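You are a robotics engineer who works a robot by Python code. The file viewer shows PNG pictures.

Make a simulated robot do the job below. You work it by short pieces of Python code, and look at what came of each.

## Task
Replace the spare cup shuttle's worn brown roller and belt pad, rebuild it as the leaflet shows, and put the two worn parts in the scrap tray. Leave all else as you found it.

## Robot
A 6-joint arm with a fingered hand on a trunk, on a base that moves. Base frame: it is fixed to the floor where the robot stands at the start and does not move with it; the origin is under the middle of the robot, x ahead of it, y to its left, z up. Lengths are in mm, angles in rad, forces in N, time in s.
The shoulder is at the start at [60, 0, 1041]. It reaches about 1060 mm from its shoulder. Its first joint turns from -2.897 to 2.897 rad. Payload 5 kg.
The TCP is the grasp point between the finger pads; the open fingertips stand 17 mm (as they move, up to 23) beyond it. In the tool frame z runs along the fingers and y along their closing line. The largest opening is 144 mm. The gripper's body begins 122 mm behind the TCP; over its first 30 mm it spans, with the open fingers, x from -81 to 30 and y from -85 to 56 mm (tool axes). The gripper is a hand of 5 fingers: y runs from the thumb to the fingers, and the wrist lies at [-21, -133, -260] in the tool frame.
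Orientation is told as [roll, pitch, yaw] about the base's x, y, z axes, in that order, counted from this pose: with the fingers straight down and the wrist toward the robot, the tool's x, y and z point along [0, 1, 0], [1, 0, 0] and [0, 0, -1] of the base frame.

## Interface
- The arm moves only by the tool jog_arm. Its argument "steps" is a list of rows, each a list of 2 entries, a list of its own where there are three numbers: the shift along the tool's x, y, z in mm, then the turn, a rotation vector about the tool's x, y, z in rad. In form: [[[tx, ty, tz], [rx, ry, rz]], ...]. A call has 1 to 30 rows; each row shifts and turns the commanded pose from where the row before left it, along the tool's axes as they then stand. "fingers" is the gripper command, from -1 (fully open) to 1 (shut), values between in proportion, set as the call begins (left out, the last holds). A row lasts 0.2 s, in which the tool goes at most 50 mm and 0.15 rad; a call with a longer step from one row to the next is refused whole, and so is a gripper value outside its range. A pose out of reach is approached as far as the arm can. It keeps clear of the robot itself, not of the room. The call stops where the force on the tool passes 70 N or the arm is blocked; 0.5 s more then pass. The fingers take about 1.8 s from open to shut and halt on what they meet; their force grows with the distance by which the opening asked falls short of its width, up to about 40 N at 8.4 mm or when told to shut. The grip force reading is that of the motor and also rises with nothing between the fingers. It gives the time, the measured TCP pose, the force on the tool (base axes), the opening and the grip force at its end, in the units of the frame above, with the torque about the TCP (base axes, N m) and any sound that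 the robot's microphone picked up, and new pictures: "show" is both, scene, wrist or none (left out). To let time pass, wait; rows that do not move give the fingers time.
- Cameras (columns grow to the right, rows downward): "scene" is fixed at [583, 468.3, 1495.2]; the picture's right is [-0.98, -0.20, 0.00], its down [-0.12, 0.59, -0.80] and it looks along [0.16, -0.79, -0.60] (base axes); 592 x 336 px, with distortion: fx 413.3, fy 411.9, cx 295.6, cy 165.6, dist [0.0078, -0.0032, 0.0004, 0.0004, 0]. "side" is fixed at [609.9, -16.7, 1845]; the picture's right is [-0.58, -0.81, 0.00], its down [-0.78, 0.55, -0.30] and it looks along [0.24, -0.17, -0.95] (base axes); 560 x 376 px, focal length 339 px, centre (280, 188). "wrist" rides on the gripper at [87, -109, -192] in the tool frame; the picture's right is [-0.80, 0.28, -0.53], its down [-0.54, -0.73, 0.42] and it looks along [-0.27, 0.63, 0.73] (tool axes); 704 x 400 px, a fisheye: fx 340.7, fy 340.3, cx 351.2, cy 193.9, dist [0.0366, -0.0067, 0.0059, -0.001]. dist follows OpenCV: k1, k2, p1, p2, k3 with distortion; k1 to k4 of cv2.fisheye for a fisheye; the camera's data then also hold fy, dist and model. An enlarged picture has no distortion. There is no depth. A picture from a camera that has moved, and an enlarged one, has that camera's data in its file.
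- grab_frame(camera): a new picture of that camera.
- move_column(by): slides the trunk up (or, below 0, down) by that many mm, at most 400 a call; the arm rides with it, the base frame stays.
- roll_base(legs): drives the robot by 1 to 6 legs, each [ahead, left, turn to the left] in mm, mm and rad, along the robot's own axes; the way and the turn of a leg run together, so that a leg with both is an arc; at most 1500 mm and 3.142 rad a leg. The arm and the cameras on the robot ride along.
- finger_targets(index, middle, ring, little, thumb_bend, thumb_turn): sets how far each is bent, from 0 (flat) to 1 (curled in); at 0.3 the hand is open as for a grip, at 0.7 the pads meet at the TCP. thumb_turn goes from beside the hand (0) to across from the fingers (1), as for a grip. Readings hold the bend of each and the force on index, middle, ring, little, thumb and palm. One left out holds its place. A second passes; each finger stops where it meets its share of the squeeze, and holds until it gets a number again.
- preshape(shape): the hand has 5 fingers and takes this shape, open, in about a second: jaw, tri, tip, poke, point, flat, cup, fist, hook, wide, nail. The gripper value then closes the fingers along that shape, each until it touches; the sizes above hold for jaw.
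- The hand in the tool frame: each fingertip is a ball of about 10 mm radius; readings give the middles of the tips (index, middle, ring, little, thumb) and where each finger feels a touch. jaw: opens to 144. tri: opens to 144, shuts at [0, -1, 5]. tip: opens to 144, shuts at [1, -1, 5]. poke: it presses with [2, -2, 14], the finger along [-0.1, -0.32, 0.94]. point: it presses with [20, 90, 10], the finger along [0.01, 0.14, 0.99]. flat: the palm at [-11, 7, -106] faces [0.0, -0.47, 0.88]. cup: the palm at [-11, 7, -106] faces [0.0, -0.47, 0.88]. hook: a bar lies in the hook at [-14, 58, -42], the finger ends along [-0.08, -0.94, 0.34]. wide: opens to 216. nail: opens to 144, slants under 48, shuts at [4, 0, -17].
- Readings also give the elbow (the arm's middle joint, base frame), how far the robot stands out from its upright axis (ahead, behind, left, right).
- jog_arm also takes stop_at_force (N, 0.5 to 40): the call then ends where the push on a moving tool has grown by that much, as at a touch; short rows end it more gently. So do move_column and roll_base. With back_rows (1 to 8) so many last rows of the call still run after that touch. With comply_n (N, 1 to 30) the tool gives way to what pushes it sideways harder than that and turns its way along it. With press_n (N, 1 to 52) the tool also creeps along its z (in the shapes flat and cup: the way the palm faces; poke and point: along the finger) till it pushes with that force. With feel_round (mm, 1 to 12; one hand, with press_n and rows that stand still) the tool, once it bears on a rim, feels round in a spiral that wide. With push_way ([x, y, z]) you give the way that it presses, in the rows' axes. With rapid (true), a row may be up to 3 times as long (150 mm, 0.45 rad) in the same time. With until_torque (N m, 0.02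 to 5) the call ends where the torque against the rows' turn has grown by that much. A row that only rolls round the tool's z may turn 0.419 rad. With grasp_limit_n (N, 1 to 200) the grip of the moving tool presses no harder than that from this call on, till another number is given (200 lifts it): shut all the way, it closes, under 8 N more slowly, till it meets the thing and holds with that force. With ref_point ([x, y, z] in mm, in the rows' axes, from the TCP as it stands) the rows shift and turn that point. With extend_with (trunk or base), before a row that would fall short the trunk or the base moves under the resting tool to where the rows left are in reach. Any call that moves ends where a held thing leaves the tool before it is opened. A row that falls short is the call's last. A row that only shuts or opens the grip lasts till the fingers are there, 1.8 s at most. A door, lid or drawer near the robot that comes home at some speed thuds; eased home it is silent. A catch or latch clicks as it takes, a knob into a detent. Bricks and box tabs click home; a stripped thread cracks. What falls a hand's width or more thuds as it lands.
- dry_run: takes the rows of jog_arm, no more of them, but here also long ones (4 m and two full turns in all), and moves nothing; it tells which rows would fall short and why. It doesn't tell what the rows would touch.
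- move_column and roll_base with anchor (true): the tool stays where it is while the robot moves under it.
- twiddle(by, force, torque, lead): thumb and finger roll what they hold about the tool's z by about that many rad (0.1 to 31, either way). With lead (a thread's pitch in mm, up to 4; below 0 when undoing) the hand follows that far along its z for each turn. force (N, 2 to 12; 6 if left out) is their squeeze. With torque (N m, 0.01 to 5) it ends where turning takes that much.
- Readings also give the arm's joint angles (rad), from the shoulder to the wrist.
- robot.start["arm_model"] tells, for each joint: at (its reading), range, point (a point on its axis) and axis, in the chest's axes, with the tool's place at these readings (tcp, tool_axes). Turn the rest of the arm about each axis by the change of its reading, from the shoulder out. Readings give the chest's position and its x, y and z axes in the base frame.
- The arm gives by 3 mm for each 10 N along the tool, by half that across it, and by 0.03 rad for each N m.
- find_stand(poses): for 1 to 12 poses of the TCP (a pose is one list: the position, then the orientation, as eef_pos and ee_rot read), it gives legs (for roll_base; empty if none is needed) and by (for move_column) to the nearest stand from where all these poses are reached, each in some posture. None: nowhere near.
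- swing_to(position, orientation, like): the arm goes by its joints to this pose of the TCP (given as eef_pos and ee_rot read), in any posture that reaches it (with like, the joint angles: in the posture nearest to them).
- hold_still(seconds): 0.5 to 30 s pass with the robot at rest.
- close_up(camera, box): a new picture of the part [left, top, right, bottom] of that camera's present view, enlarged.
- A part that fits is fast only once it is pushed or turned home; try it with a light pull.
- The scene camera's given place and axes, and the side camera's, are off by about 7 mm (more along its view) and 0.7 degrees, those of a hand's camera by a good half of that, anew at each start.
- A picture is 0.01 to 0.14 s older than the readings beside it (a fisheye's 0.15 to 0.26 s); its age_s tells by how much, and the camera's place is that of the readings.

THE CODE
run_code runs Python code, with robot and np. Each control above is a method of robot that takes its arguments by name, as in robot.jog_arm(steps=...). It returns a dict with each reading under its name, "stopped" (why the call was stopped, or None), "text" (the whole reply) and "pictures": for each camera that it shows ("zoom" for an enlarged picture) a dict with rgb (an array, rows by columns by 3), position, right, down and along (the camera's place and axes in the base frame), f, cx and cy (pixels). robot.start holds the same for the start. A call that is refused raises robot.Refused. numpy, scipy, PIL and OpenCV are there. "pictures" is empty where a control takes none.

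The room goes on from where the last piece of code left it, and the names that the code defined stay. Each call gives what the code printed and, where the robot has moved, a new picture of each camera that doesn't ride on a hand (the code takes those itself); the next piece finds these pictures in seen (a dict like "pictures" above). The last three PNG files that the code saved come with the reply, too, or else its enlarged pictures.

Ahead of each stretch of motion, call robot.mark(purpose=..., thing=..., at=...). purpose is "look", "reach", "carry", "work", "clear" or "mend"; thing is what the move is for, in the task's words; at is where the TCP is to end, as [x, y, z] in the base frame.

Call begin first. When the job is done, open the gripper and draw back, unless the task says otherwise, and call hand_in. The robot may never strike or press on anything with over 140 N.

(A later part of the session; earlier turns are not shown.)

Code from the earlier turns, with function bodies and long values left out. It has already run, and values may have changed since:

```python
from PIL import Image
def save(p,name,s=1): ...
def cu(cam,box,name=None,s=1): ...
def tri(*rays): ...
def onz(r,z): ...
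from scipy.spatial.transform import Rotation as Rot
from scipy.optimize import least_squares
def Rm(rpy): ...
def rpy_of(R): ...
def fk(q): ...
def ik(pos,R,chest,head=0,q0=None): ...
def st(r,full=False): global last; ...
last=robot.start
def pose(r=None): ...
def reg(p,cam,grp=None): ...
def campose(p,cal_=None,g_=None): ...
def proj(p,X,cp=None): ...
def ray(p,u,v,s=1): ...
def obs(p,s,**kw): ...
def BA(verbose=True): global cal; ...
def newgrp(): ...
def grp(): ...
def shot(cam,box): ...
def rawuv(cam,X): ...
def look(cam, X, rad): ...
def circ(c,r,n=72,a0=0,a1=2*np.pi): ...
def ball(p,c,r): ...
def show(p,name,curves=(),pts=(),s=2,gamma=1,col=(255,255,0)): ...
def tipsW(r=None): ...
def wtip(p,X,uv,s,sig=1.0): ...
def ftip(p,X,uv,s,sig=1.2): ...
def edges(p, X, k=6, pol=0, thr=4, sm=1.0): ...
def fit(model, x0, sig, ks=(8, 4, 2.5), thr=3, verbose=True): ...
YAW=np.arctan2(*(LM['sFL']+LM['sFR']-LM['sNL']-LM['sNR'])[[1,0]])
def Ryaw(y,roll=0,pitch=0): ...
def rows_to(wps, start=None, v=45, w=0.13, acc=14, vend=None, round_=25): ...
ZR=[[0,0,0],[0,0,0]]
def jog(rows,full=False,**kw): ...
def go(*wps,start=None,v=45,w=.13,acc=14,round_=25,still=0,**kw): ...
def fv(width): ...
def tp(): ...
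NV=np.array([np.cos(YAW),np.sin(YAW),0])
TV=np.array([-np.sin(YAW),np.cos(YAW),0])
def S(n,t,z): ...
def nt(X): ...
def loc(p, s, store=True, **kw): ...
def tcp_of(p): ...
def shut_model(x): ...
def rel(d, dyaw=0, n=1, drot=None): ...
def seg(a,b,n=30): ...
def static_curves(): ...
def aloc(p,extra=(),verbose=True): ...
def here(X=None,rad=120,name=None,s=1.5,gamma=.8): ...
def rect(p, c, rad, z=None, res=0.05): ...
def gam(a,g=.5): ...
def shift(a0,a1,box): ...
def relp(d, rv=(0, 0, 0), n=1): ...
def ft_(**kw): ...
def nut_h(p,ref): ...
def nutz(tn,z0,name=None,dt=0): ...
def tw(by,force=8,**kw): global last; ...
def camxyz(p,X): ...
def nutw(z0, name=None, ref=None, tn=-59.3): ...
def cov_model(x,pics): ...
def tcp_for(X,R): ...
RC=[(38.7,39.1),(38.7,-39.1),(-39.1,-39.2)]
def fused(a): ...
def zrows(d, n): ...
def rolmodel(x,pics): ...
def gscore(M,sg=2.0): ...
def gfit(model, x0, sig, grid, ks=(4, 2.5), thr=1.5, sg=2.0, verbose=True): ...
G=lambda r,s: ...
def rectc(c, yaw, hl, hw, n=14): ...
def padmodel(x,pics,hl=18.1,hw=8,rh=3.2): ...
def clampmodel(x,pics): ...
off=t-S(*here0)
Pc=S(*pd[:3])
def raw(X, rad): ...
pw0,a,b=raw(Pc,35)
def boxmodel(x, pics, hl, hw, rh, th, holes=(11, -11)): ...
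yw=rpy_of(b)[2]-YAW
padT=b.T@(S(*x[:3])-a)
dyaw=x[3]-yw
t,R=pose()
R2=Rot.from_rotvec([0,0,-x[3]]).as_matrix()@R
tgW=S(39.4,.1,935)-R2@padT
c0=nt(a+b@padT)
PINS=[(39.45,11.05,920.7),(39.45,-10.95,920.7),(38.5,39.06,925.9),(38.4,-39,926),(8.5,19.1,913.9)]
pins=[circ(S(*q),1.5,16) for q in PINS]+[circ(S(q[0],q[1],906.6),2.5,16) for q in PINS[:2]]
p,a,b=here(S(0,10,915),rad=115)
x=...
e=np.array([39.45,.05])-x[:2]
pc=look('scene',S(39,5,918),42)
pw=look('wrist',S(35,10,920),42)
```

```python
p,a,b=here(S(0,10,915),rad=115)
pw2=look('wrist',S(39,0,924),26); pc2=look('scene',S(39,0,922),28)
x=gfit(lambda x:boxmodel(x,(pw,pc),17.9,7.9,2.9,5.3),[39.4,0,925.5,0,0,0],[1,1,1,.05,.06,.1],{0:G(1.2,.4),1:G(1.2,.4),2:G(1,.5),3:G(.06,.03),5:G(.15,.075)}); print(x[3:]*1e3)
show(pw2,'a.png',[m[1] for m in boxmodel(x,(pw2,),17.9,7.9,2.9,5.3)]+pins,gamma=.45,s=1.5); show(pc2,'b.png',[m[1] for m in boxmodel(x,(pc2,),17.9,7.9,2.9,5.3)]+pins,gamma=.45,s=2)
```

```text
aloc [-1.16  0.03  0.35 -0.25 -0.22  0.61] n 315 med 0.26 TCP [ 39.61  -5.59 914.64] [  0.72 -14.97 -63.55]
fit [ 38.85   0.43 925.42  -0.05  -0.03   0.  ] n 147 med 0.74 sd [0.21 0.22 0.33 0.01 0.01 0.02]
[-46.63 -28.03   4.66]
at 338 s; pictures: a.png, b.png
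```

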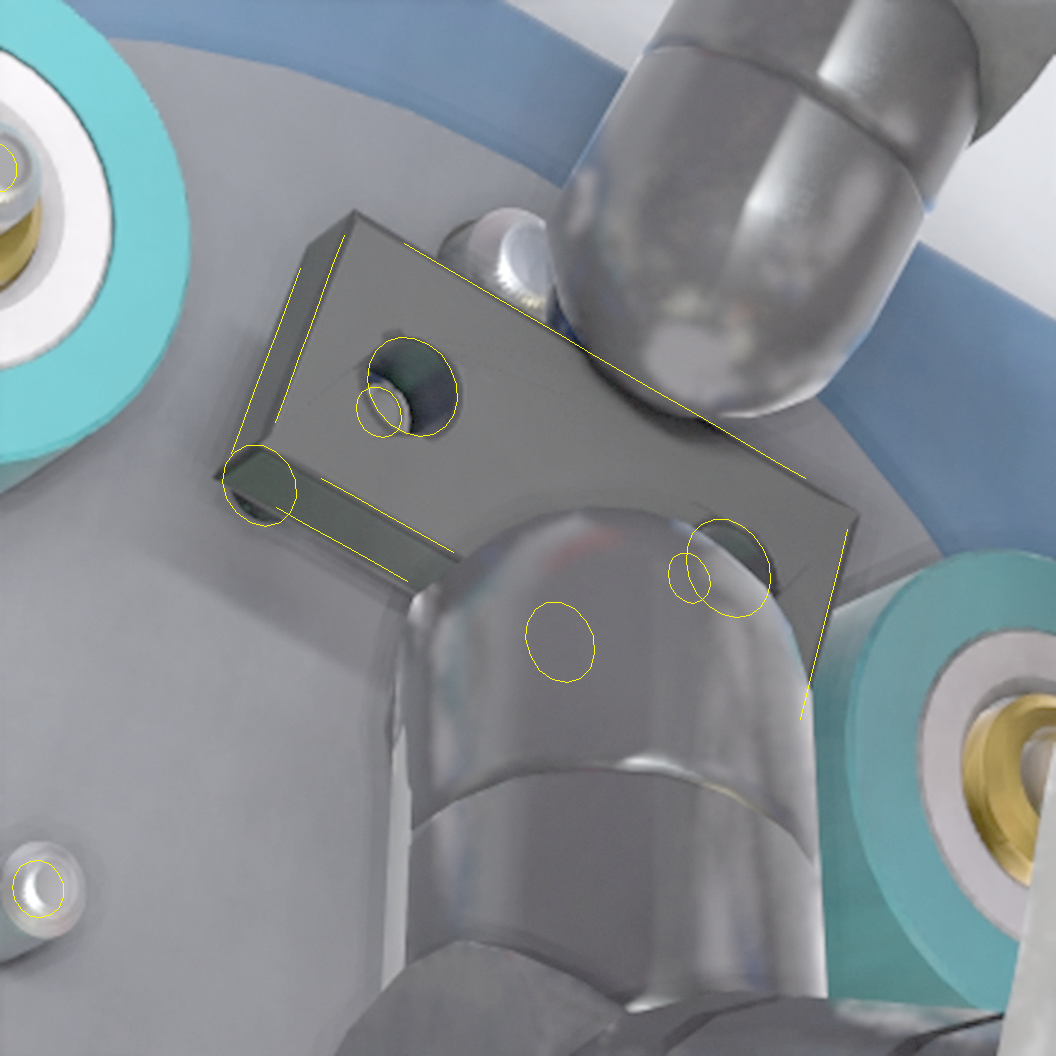

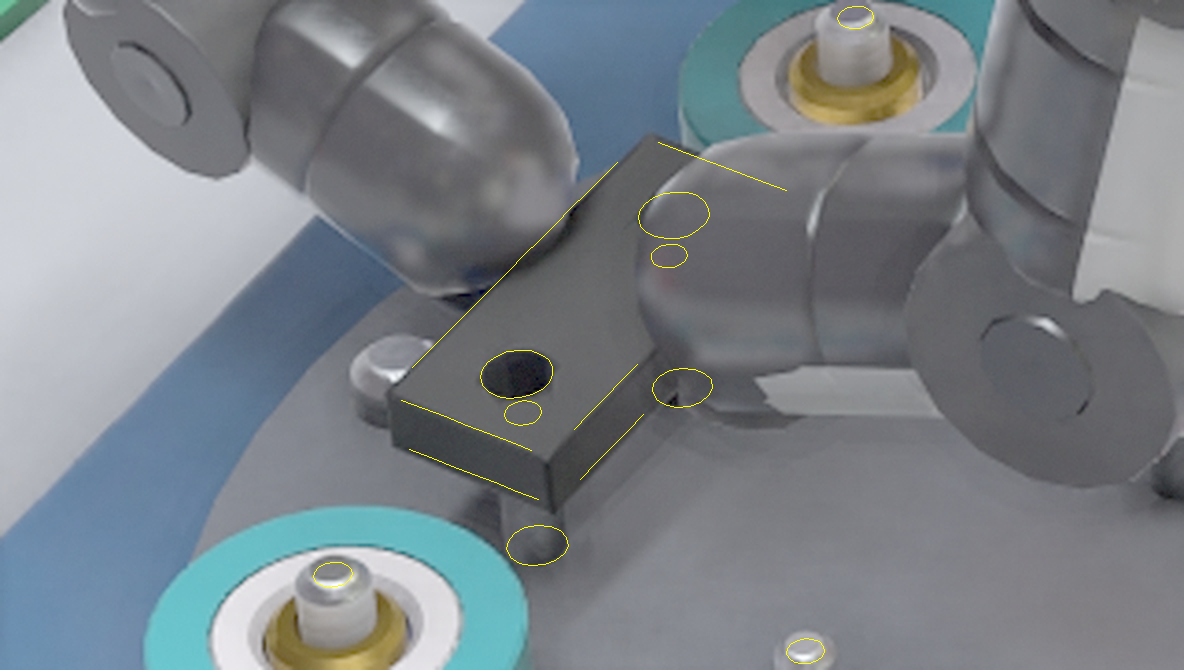

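```python
jog(relp((.75,-.3,.3),(0,0,.042),n=2))
p,a,b=here(S(0,10,915),rad=115); pc=look('scene',S(39,5,918),42); pw=look('wrist',S(35,10,920),42)
x=gfit(lambda x:boxmodel(x,(pw,pc),17.9,7.9,2.9,5.3),[39.4,0,925.5,0,0,0],[1,1,1,.05,.06,.1],{0:G(1.2,.4),1:G(1.2,.4),2:G(1,.5),3:G(.06,.03)}); print(x[3:]*1e3)
jog(relp((0,0,-6),n=5),stop_at_force=2.5); print(last['fingertips'])
pc=look('scene',S(39,5,918),42); pw=look('wrist',S(35,10,920),42)
show(pw,'a.png',gamma=.5,s=1.2); show(pc,'b.png',gamma=.5,s=1.5)
```

```text
t 339.0 pos [834.7, -176.7, 914.8] rot [0.0, -0.015, -0.282] F [0.2, -1.2, 0.6] T [0.0, -0.01, -0.05] w 8.4 gf 6.1 ff [5.6, 0.1, 0.0, 0.1, 6.1, 0.0] stop None 
  >> ['touch: [[2.1, 5.9, -9.2], -, -, -, [-0.6, -9.8, -8.2]]', "joints allow a turn about the tool's z of: [0.0, 0.0]"]
aloc [-0.28 -0.23  0.94 -0.14 -3.93 -4.98] n 313 med 0.22 TCP [ 40.59  -4.84 915.42] [ -0.88 -14.51 -26.33]
fit [ 39.31   1.4  926.47  -0.01  -0.03  -0.01] n 147 med 0.66 sd [0.19 0.19 0.29 0.01 0.01 0.02]
[ -6.55 -25.7   -6.27]
t 340.2 pos [835.4, -177.9, 914.3] rot [0.0, -0.015, -0.283] F [-0.2, -0.4, 0.5] T [-0.02, 0.03, 0.0] w 8.4 gf 6.0 ff [5.2, 0.1, 0.0, 0.1, 5.5, 0.0] stop stopped in row 3: the force on the tool changed by as much as was asked; the commanded pose now lies on the row's line, as far along as the tool got 
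  >> ['touch: [[2.1, 6.0, -9.0], -, -, -, [-0.6, -10.1, -8.2]]', "joints allow a turn about the tool's z of: [0.0, 0.0]"]
[[4.9, 12.8, -15.4], [-12.4, -2.4, -82.8], [-35.6, -5.8, -94.3], [-51.5, -8.0, -99.9], [3.7, -18.7, -18.0]]
at 340 s; pictures: scene, side, a.png, b.png
```

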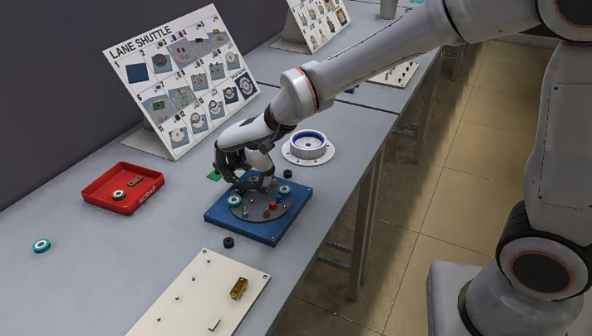

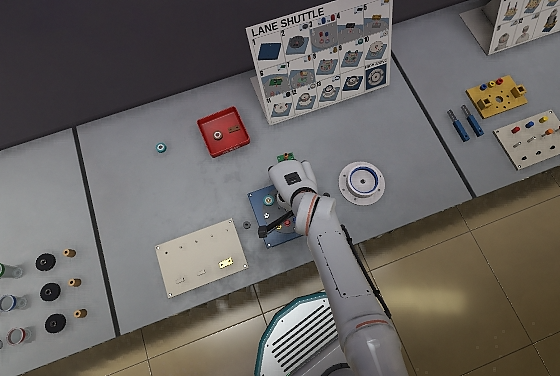

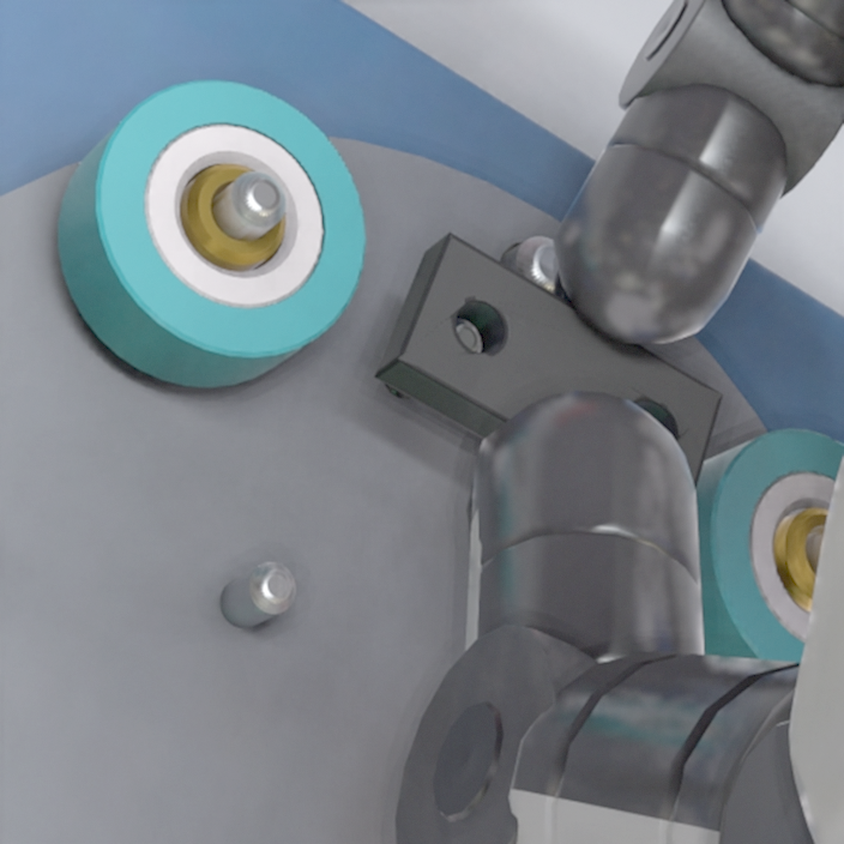

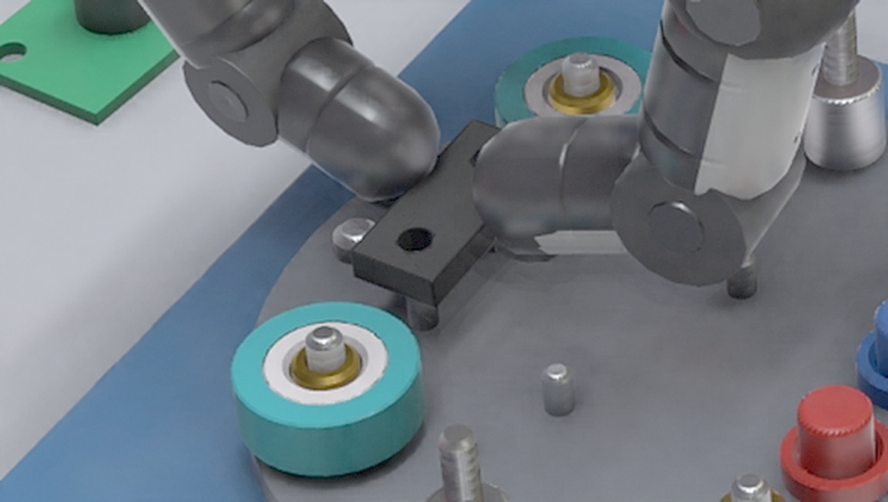

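```python
p,a,b=here(S(0,10,915),rad=115)
pw2=look('wrist',S(39,0,924),24); pc2=look('scene',S(39,0,922),28); 
print(last['fingertips'],fused(a))
show(pw2,'a.png',pins,gamma=.4,s=2); show(pc2,'b.png',pins,gamma=.4,s=2)
sd_=look('side',S(39,0,922),45); show(sd_,'c.png',gamma=.5,s=1.2)
```

```text
aloc [-1.68  0.07  1.16 -0.01 -0.58  0.3 ] n 316 med 0.26 TCP [ 40.58  -5.92 913.99] [  0.18 -12.21 -22.31]
[[4.9, 12.8, -15.4], [-12.4, -2.4, -82.8], [-35.6, -5.8, -94.3], [-51.5, -8.0, -99.9], [3.7, -18.7, -18.0]] [ 40.73  -6.15 914.  ]
at 340 s; pictures: a.png, b.png, c.png
```

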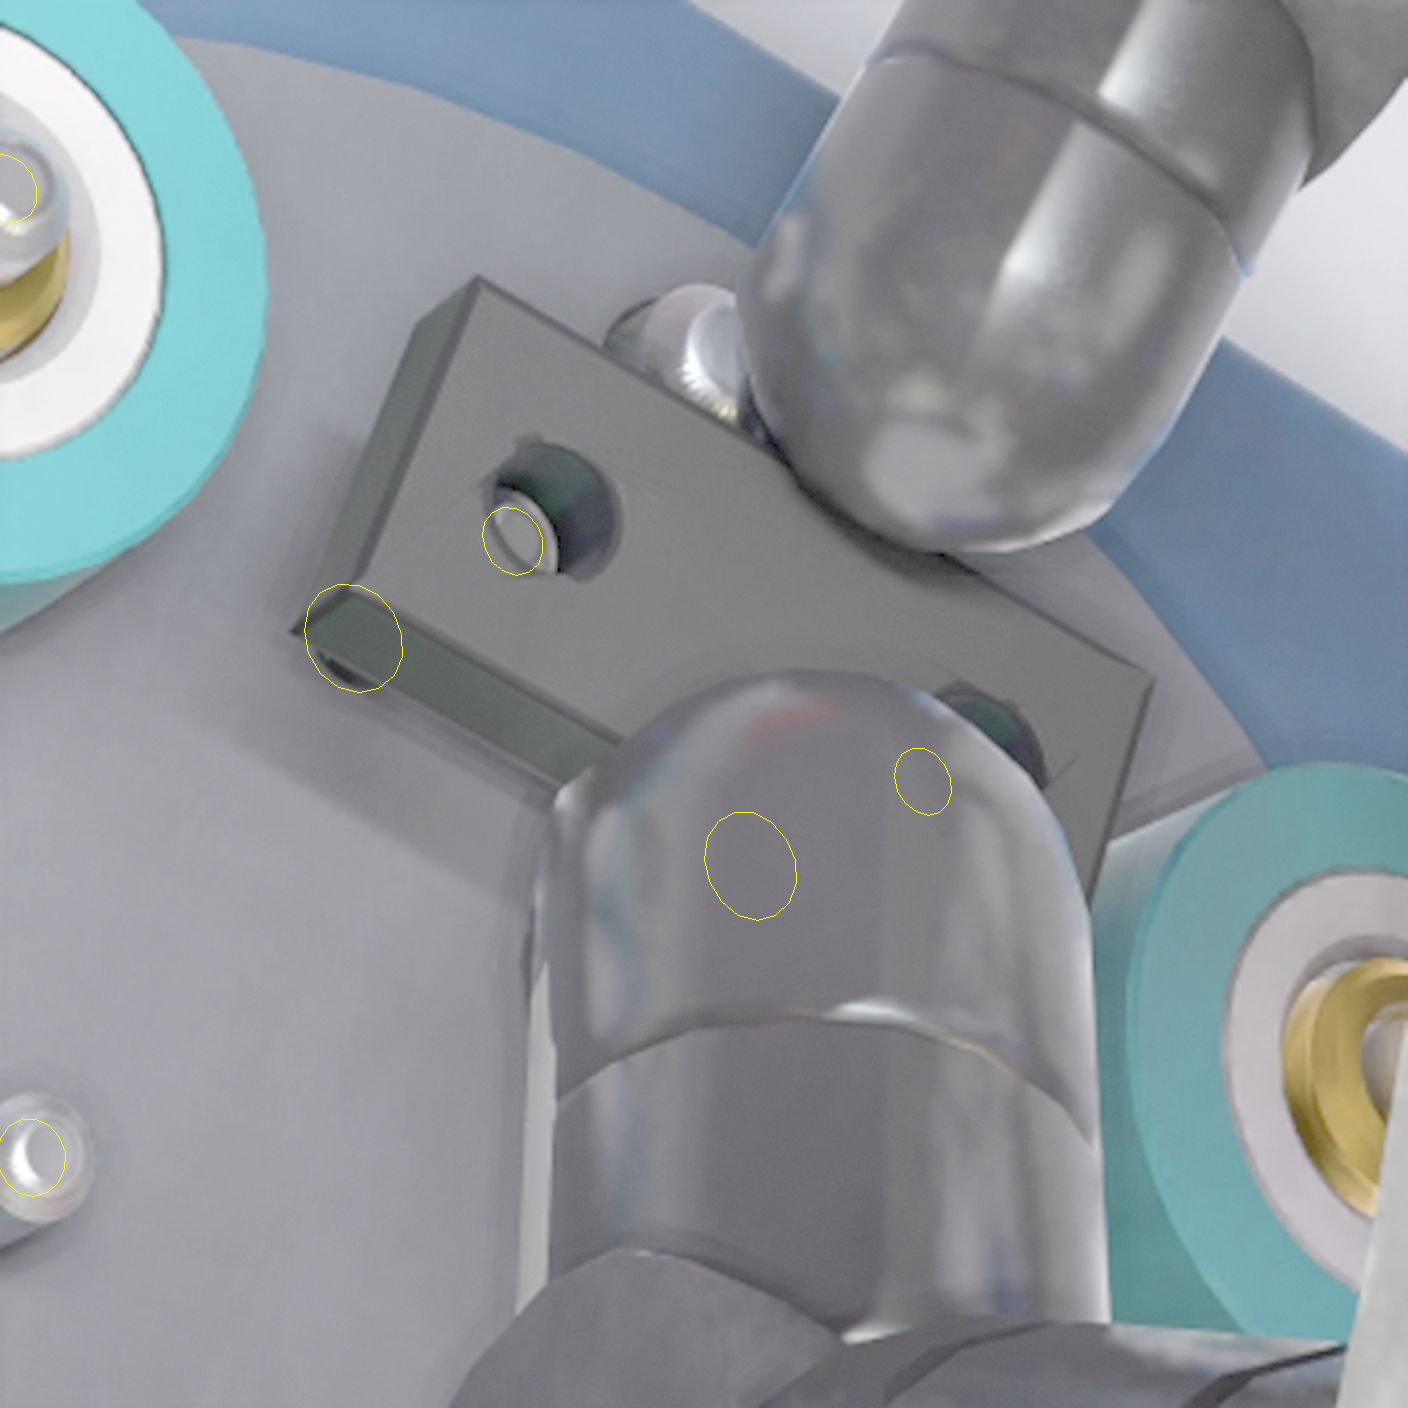

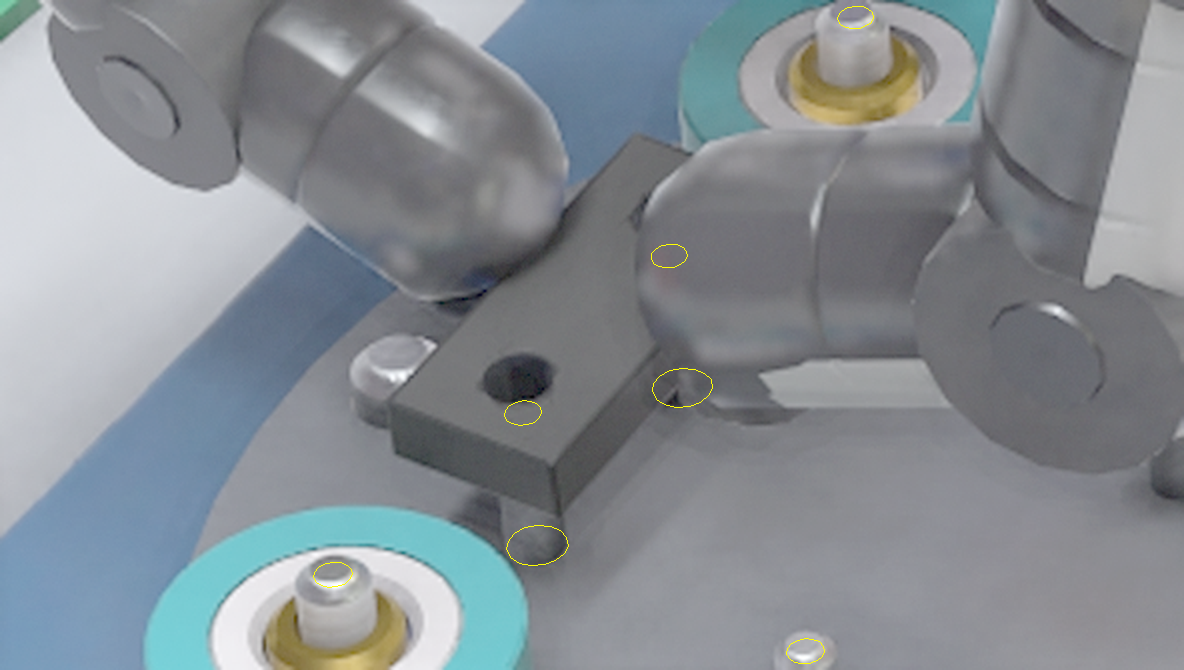

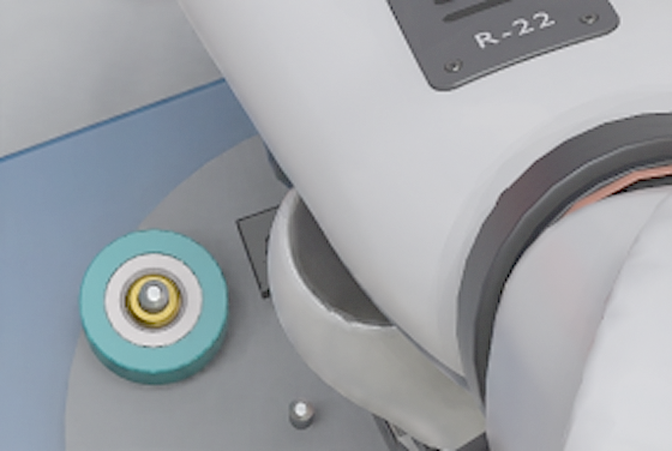

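```python
def ptfit(items,refs,x0,sig):
    # items: (picture, point in the part's frame (n,t,z), pixel at scale 2); refs: (picture, fixed point (n,t,z), pixel)
    def f(y):
        x=x0+y[:6]*sig; Rr=Rot.from_rotvec(x[3]*np.array([0,0,1])).as_matrix(); Rr=Rot.from_rotvec(x[4]*NV+x[5]*TV).as_matrix()@Rr; r=[]
        def cp(p):
            o,Rc=campose(p); return (o+(y[6:9] if p['cam']=='wrist' else y[9:12]*[.3,.3,.1]),Rc)
        for p,q,uv in items: r.append(((proj(p,S(*x[:3])+Rr@(q[0]*NV+q[1]*TV+[0,0,q[2]]),cp(p))[0]+.5)*2-.5-uv)/(3 if p['cam']=='wrist' else 1.5))
        for p,q,uv in refs: r.append(((proj(p,S(*q),cp(p))[0]+.5)*2-.5-uv)/(3 if p['cam']=='wrist' else 1.5))
        return np.concatenate(r+[y])
    x0=np.array(x0,float); sig=np.array(sig,float); s=least_squares(f,np.zeros(12)); x=x0+s.x[:6]*sig
    print('pose',x[:3],x[3:]*1e3,'cam',s.x[6:],'\nres',s.fun[:-12].round(1)); return x
hl,hw,th=17.9,7.9,5.3
it=[(pw2,(hw,hl,0),(479,279)),(pw2,(hw,-hl,0),(1153,679)),(pw2,(-hw,hl,0),(352,587)),(pw2,(-hw,hl,-th),(291,631)),(pw2,(hw,hl,-th),(416,325)),(pw2,(0,11,0),(556,511)),
(pc2,(hw,hl,0),(391,401)),(pc2,(hw,-hl,0),(636,135)),(pc2,(-hw,hl,0),(554,461)),(pc2,(-hw,hl,-th),(559,513)),(pc2,(hw,hl,-th),(393,452)),(pc2,(0,11,0),(518,378))]
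rf=[(pw2,PINS[2],(14,186)),(pw2,PINS[4],(45,1156)),(pc2,PINS[2],(334,573)),(pc2,PINS[3],(853,16)),(pc2,PINS[4],(804,650))]
x=ptfit(it,rf,[39.4,0,925,0,0,0],[2,2,2,.1,.15,.2])
Rr=Rot.from_rotvec(x[4]*NV+x[5]*TV).as_matrix()@Rot.from_rotvec([0,0,x[3]]).as_matrix()
for h in (11,-11): print(nt(S(*x[:3])+Rr@(h*TV+[0,0,-th])))
```

```text
pose [ 38.38   1.11 925.71] [-23.39 -45.72  -1.66] cam [-0.01  0.32 -0.44 -0.42  0.45 -0.17] 
res [-1.3 -0.4 -0.2  0.4  0.1  0.8  1.5 -0.2  0.9 -0.9 -1.  -0.1 -2.   0.4 -0.1  0.4 -0.6  1.   0.7 -1.2  1.7 -1.2  0.5  0.8  0.4  0.2 -0.5  0.  -1.4  0.2  1.1  0.1  0.3
 -0.1]
[ 38.65  11.85 919.91]
[ 38.13 -10.12 920.92]
at 340 s; pictures: none, as the robot has not moved
```

```python
jog(relp((.8,-.7,0),(0,0,.018),n=2)+relp((0,0,-7),n=6),stop_at_force=4); print(last['fingertips'])
pc=look('scene',S(39,0,918),30); pw=look('wrist',S(39,0,920),28)
show(pw,'a.png',gamma=.45,s=1.2); show(pc,'b.png',gamma=.45,s=1.5)
```

```text
t 342.1 pos [836.2, -177.3, 906.5] rot [-0.003, -0.012, -0.265] F [0.5, -0.6, 2.1] T [0.0, 0.04, 0.04] w 8.4 gf 6.7 ff [5.9, 0.0, 0.1, 0.0, 5.2, 0.2] stop None 
  >> ['touch: [[1.6, 5.9, -8.6], -, -, -, [-0.4, -9.7, -8.1]]', "joints allow a turn about the tool's z of: [0.0, 0.0]"]
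[[5.0, 14.1, -16.4], [-12.4, -2.4, -82.8], [-35.6, -5.8, -94.3], [-51.5, -8.0, -99.9], [3.7, -18.7, -18.0]]
at 342 s; pictures: scene, side, a.png, b.png
```

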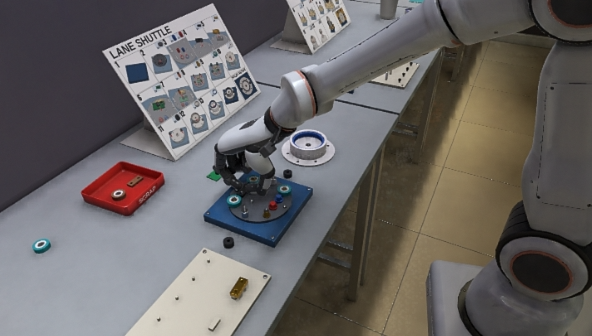

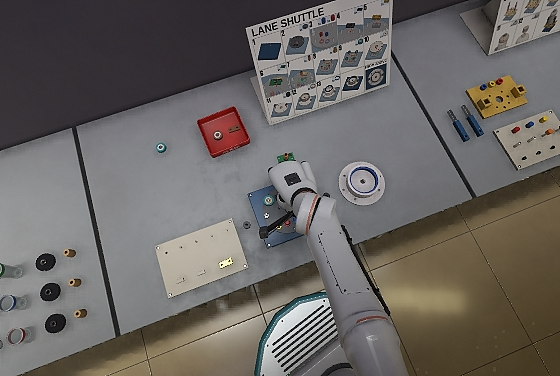

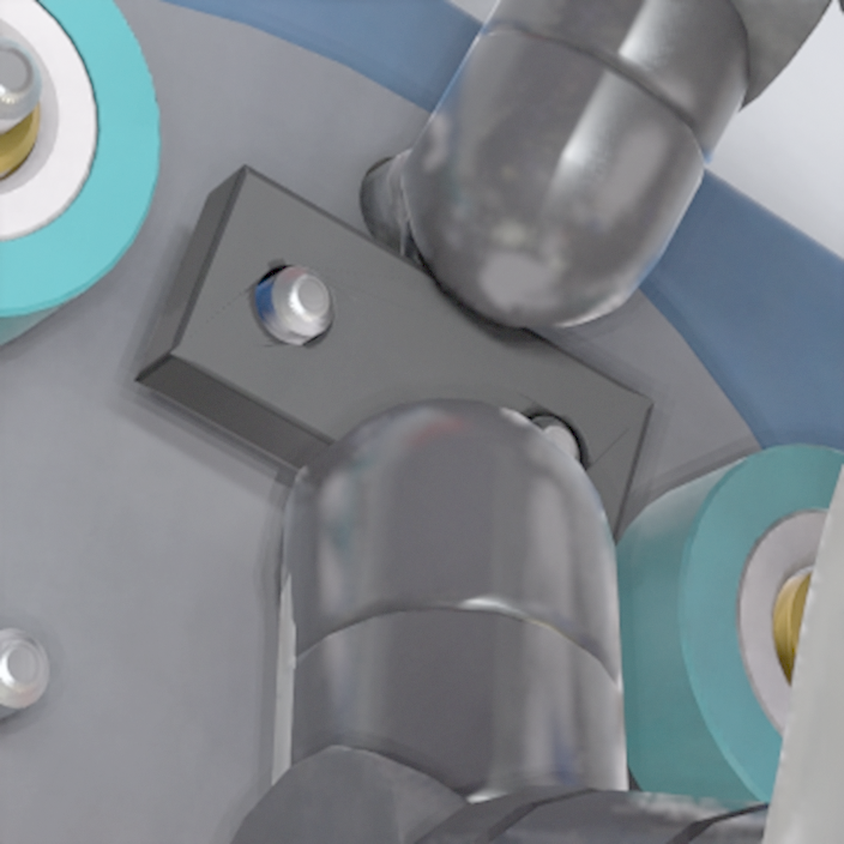

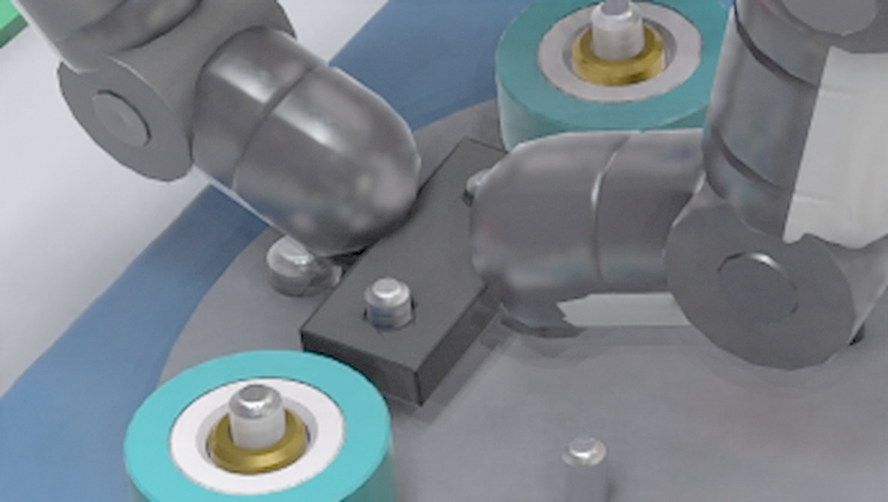

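```python
robot.mark(purpose='work',thing='seat the new belt pad',at=S(41,-6,902).round(1).tolist())
jog(relp((0,0,-8),n=6),stop_at_force=4); print(last['fingertips'])
robot.mark(purpose='clear',thing='new belt pad',at=S(41,-6,925).round(1).tolist())
jog(relp((0,0,1))+[ZR],fingers=fv(20))
jog(zrows((0,0,18),3))
p,a,b=here(S(0,10,915),rad=115)
pc=look('scene',S(39,0,912),30); pw=look('wrist',S(39,0,912),30)
x=gfit(lambda x:boxmodel(x,(pw,pc),17.9,7.9,2.9,5.3),[39.4,0,912,0,0,0],[1,1,1,.05,.06,.1],{0:G(.8,.4),1:G(.8,.4),2:G(2,.5)}); print(x[3:]*1e3)
mm=lambda q:[m[1] for m in boxmodel([39.5,0,911.9,0,0,0],(q,),17.9,7.9,2.9,5.3)]
show(pw,'a.png',mm(pw),gamma=.45,s=1.2); show(pc,'b.png',mm(pc),gamma=.45,s=1.5)
```

```text
t 344.0 pos [836.2, -176.7, 904.1] rot [-0.002, -0.012, -0.266] F [-0.4, 0.3, 1.5] T [-0.02, -0.02, -0.02] w 8.2 gf 5.9 ff [6.7, 0.0, 0.1, 0.0, 6.4, 0.0] stop stopped in row 6: the force on the tool changed by as much as was asked; the commanded pose now lies on the row's line, as far along as the tool got 
  >> ['touch: [[1.6, 8.7, -7.2], -, -, -, [-0.4, -9.5, -7.7]]', "joints allow a turn about the tool's z of: [0.0, 0.0]"]
[[5.0, 12.6, -16.3], [-12.4, -2.4, -82.8], [-35.6, -5.8, -94.3], [-51.5, -8.0, -99.9], [3.4, -18.4, -17.7]]
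t 344.8 pos [835.9, -176.9, 904.4] rot [-0.001, -0.011, -0.269] F [-0.5, -0.2, 0.1] T [0.02, -0.01, 0.02] w 15.7 gf 0.1 ff [0.5, 0.0, 0.0, 0.1, 0.1, 0.0] stop None 
  >> ['touch: [[9.2, 17.4, -6.1], -, -, -, -]', "joints allow a turn about the tool's z of: [0.0, 0.0]"]
t 345.8 pos [835.9, -176.3, 921.1] rot [-0.001, -0.014, -0.268] F [-0.7, 0.2, 0.1] T [0.0, -0.02, 0.03] w 21.0 gf 0.1 ff [0.0, 0.0, 0.0, 0.1, 0.0, 0.1] stop None 
  >> ["joints allow a turn about the tool's z of: [0.0, 0.0]"]
aloc [ 0.24 -0.2  -1.12 -0.78 -0.09  0.93] n 317 med 0.26 TCP [ 41.55  -6.12 921.13] [ -2.42 -13.85  -5.73]
fit [ 39.98  -0.28 912.22   0.01   0.01  -0.01] n 125 med 0.43 sd [0.13 0.1  0.22 0.01 0.01 0.01]
[  6.91  10.49 -12.99]
at 346 s; pictures: scene, side, a.png, b.png
```

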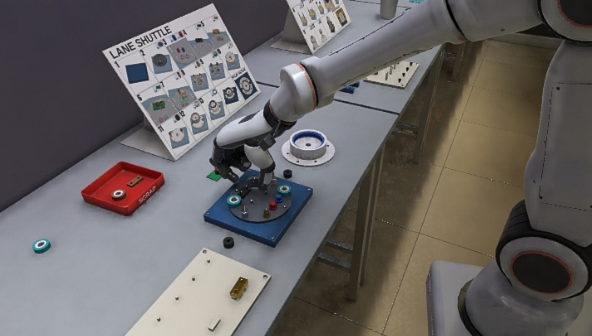

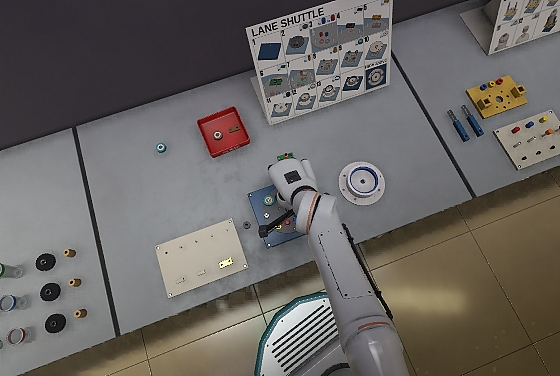

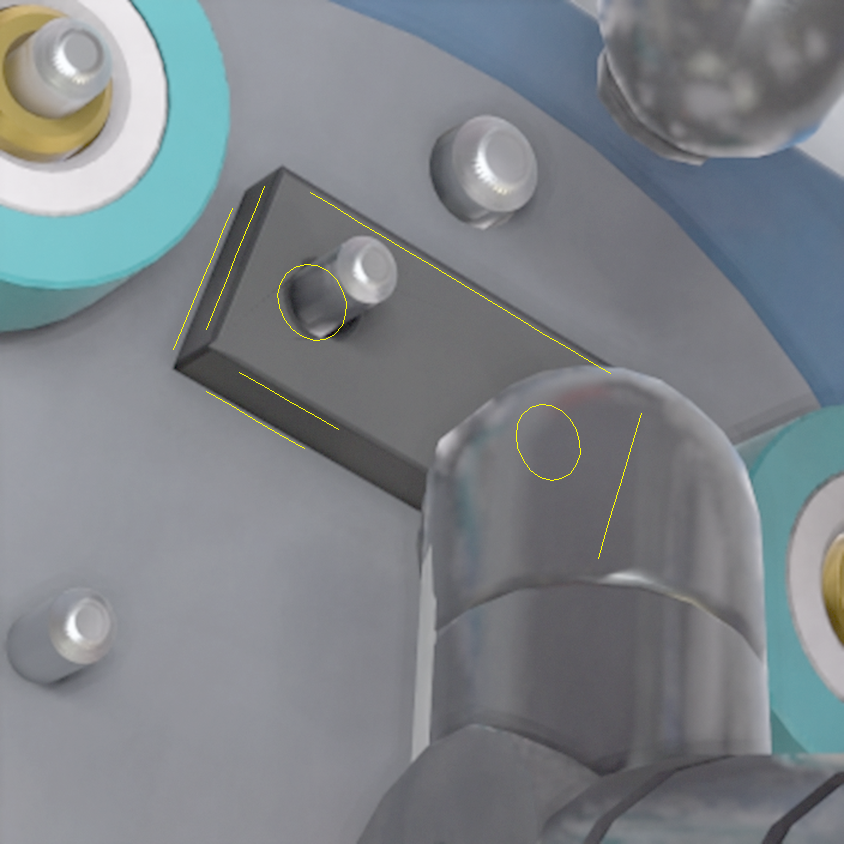

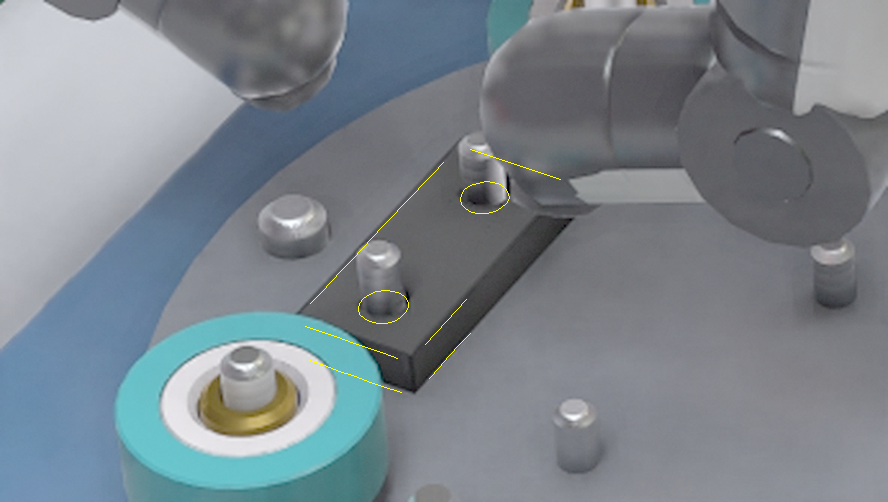

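```python
ps_=look('side',S(39,0,915),45)
pinP=[tri(ray(pw,373,268,1.2),ray(pc,379,249,1.5))[0]]; print(nt(pinP[0]))
sb=look('side',S(-81,209,900),45); cb=look('scene',S(-81,209,900),40)
cl=gfit(lambda x:[(q,c) for q in (sb,cb) for c in rectc(S(*x[:3]),x[3],17.9,7.9)+[circ(S(*x[:3])+h*(np.cos(x[3])*TV-np.sin(x[3])*NV),3.1,20) for h in (11,-11)]],[-81.6,209.3,903.2,0],[1,1,1,.05],{0:G(1.5,.5),1:G(1.5,.5),2:G(1,.5),3:G(.06,.03)})
t,R=pose(); Rc_=Rot.from_rotvec([0,0,cl[3]-(rpy_of(R)[2]-YAW)]).as_matrix()@R
tgW=S(cl[0],cl[1],0)-Rc_@np.array([3.7,-1.0,0]); tgW[2]=885
robot.mark(purpose='reach',thing='brass clamp',at=tgW.round(1).tolist())
go((t+[0,0,28],R),(tgW+[0,0,63]+off,Rc_),(tgW+[0,0,20]+off,Rc_),v=48,acc=13,round_=20,fingers=fv(23))
pw,a,b=raw(S(*cl[:3]),35)
x=gfit(lambda x:padmodel([x[0],x[1],cl[2],x[2]],(pw,),17.9,7.9,3.1),[cl[0],cl[1],cl[3]],[1,1,.02],{0:G(3,.3),1:G(3,.3)})
print('in tool',b.T@(S(x[0],x[1],cl[2])-a),'yaw off',x[2]-(rpy_of(b)[2]-YAW))
show(pw,'a.png',[m[1] for m in padmodel([x[0],x[1],cl[2],x[2]],(pw,),17.9,7.9,3.1)],gamma=.7,s=1)
```

```text
[ 39.48  10.78 920.64]
fit [-81.92 208.54 904.33   0.07] n 154 med 0.52 sd [0.08 0.09 0.19 0.01]
t 348.7 pos [771.6, 57.8, 907.2] rot [0.005, -0.012, -0.191] F [0.0, -0.1, -0.5] T [-0.01, 0.01, -0.01] w 22.9 gf 0.0 ff [0.0, 0.0, 0.0, 0.1, 0.0, 0.1] stop None 
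  >> ["joints allow a turn about the tool's z of: [3.491, 0.0]"]
fit [-80.9  209.76   0.06] n 61 med 0.5 sd [0.05 0.06 0.01]
in tool [3.39 0.6  2.59] yaw off -0.009318655866065395
at 349 s; pictures: scene, side, a.png
```

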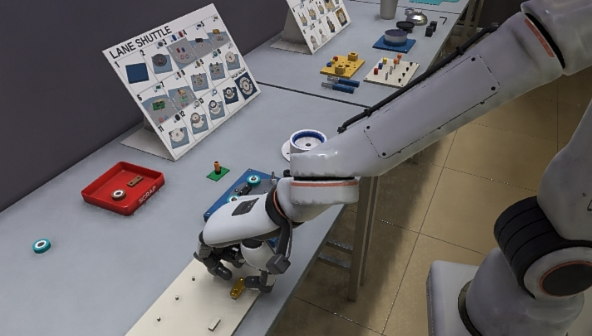

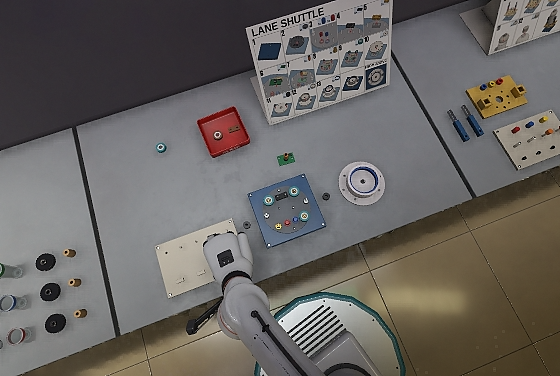

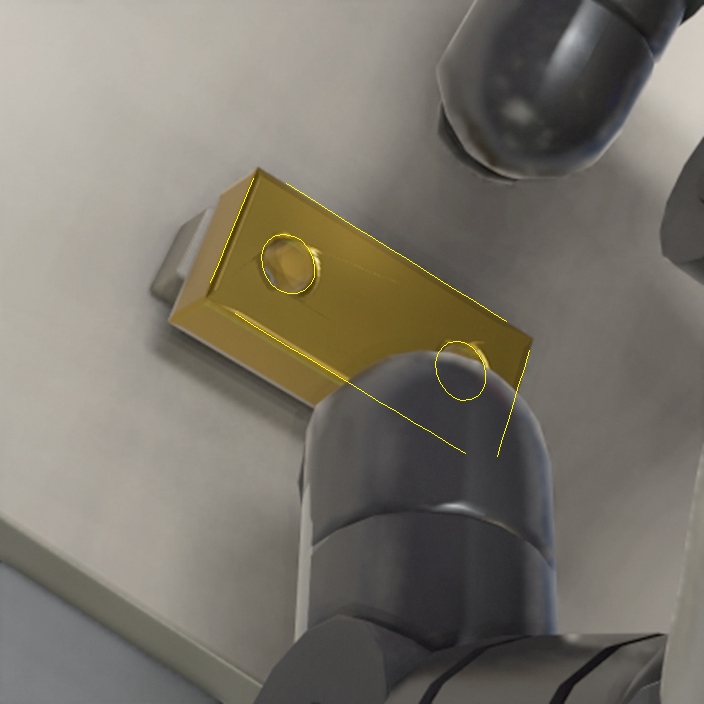

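```python
want=S(x[0],x[1],0)-b@np.array([3.6,-1.0,0]); e=nt(want)-nt(a); dz=885.6-(a[2]+last['eef_pos'][2])/2; print(e,dz)
jog(zrows((e[0],e[1],dz+4),3))
jog(relp((0,0,-4),n=3),stop_at_force=2)
jog([ZR]*4,fingers=1,grasp_limit_n=8); print(last['fingertips'])
robot.mark(purpose='carry',thing='brass clamp, onto the belt pad',at=S(40.5,-3.6,902).round(1).tolist())
t,R=pose()
jog(zrows((0,0,14),3),stop_at_force=4)
pw,a,b=raw(S(*cl[:3])+[0,0,14],35)
yw=rpy_of(b)[2]-YAW; c0=nt(a+b@np.array([3.6,-1,-18.5]))
x=gfit(lambda x:boxmodel(x,(pw,),17.9,7.9,3.1,8.2),[*c0,yw,0,0],[1,1,.5,.05,.03,.03],{0:G(1.5,.3),1:G(1.5,.3),3:G(.06,.02)})
clT=b.T@(S(*x[:3])-a); print(clT,x[3]-yw,x[4:])
show(pw,'c.png',[m[1] for m in boxmodel(x,(pw,),17.9,7.9,3.1,8.2)],gamma=.7,s=1)
t,R=pose(); R2=Rot.from_rotvec([0,0,-x[3]]).as_matrix()@R
tgW=S(39.6,0,937)-R2@clT; print(nt(tgW))
go((t+[0,0,50],R),(tgW+[0,0,32]+off,R2),(tgW+off,R2),v=38,acc=9,round_=20); print(last['fingertips'])
p,a,b=here(S(0,10,915),rad=115); print(fused(a))
pc=look('scene',S(39,5,924),36); pw=look('wrist',S(35,10,928),40)
c0=nt(a+b@clT)
x=gfit(lambda x:boxmodel(x,(pw,pc),17.9,7.9,3.1,8.2),[*c0,0,0,0],[1,1,1,.05,.05,.05],{0:G(1.2,.3),1:G(1.2,.3),2:G(1.5,.5)}); print(c0,x[3:]*1e3)
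show(pw,'a.png',[m[1] for m in boxmodel(x,(pw,),17.9,7.9,3.1,8.2)]+pins,gamma=.7,s=2); show(pc,'b.png',[m[1] for m in boxmodel(x,(pc,),17.9,7.9,3.1,8.2)]+pins,gamma=.6,s=2)
```

```text
[   1.64   -0.08 -906.91] -21.449678365427758
t 349.6 pos [773.7, 57.6, 889.6] rot [0.005, -0.012, -0.191] F [-0.5, 0.1, -0.6] T [-0.01, 0.0, 0.01] w 22.9 gf 0.0 ff [0.0, 0.1, 0.0, 0.0, 0.1, 0.1] stop None 
  >> ["joints allow a turn about the tool's z of: [3.491, 0.0]"]
t 350.7 pos [773.1, 58.4, 887.2] rot [0.005, -0.012, -0.191] F [0.0, 0.4, 0.5] T [-0.04, 0.06, 0.01] w 22.9 gf 0.1 ff [0.0, 0.0, 0.1, 0.0, 0.0, 0.0] stop None 
  >> ["joints allow a turn about the tool's z of: [3.491, 0.0]"]
t 352.6 pos [773.1, 58.3, 887.2] rot [0.005, -0.012, -0.191] F [0.3, 0.0, 0.4] T [0.0, -0.03, 0.02] w 11.7 gf 7.8 ff [5.8, 0.0, 0.0, 0.0, 5.9, 0.1] stop None 
  >> ['mean force: [-0.04, 0.08, 0.31]', 'touch: [[4.6, 7.7, -16.8], -, -, -, [4.8, -8.2, -17.6]]', "joints allow a turn about the tool's z of: [3.491, 0.0]"]
[[4.9, 15.2, -16.3], [-11.6, -4.8, -82.3], [-35.2, -8.1, -92.1], [-52.0, -8.3, -99.3], [3.6, -16.7, -17.9]]
t 353.8 pos [772.4, 56.1, 900.0] rot [0.004, -0.014, -0.191] F [0.7, 0.5, 0.6] T [0.01, 0.0, -0.02] w 11.7 gf 8.0 ff [5.9, 0.0, 0.1, 0.0, 5.9, 0.0] stop None 
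  >> ['touch: [[4.1, 7.7, -16.8], -, -, -, [3.8, -8.0, -17.8]]', "joints allow a turn about the tool's z of: [3.491, 0.0]"]
fit [-79.03 207.74 919.1    0.11   0.01   0.03] n 74 med 0.53 sd [0.4  0.23 0.57 0.01 0.01 0.02]
[  3.83   0.27 -19.42] 0.041626867703783946 [0.01 0.03]
[ 39.44  -3.74 917.57]
t 357.1 pos [835.6, -171.5, 919.1] rot [-0.003, -0.013, -0.296] F [0.5, 1.2, 0.1] T [0.02, -0.01, -0.01] w 11.7 gf 7.7 ff [6.0, 0.0, 0.0, 0.1, 5.9, 0.0] stop None 
  >> ['touch: [[3.3, 7.8, -17.1], -, -, -, [3.6, -8.2, -18.5]]', "joints allow a turn about the tool's z of: [0.0, 0.0]"]
[[4.9, 15.2, -16.3], [-12.3, -2.3, -83.6], [-36.0, -7.1, -93.5], [-52.9, -8.2, -100.1], [3.6, -16.7, -17.9]]
aloc [-1.54 -0.44 -1.73 -0.71 -0.38  0.57] n 312 med 0.28 TCP [ 40.96  -0.75 918.02] [ -4.3  -13.37 -34.44]
[ 40.65  -0.72 918.49]
fit [ 40.43   4.02 938.67   0.02   0.01   0.05] n 165 med 0.72 sd [0.19 0.15 0.26 0.01 0.01 0.01]
[ 41.11   3.16 937.43] [15.49 13.87 45.02]
at 357 s; pictures: scene, side, c.png, a.png, b.png
```

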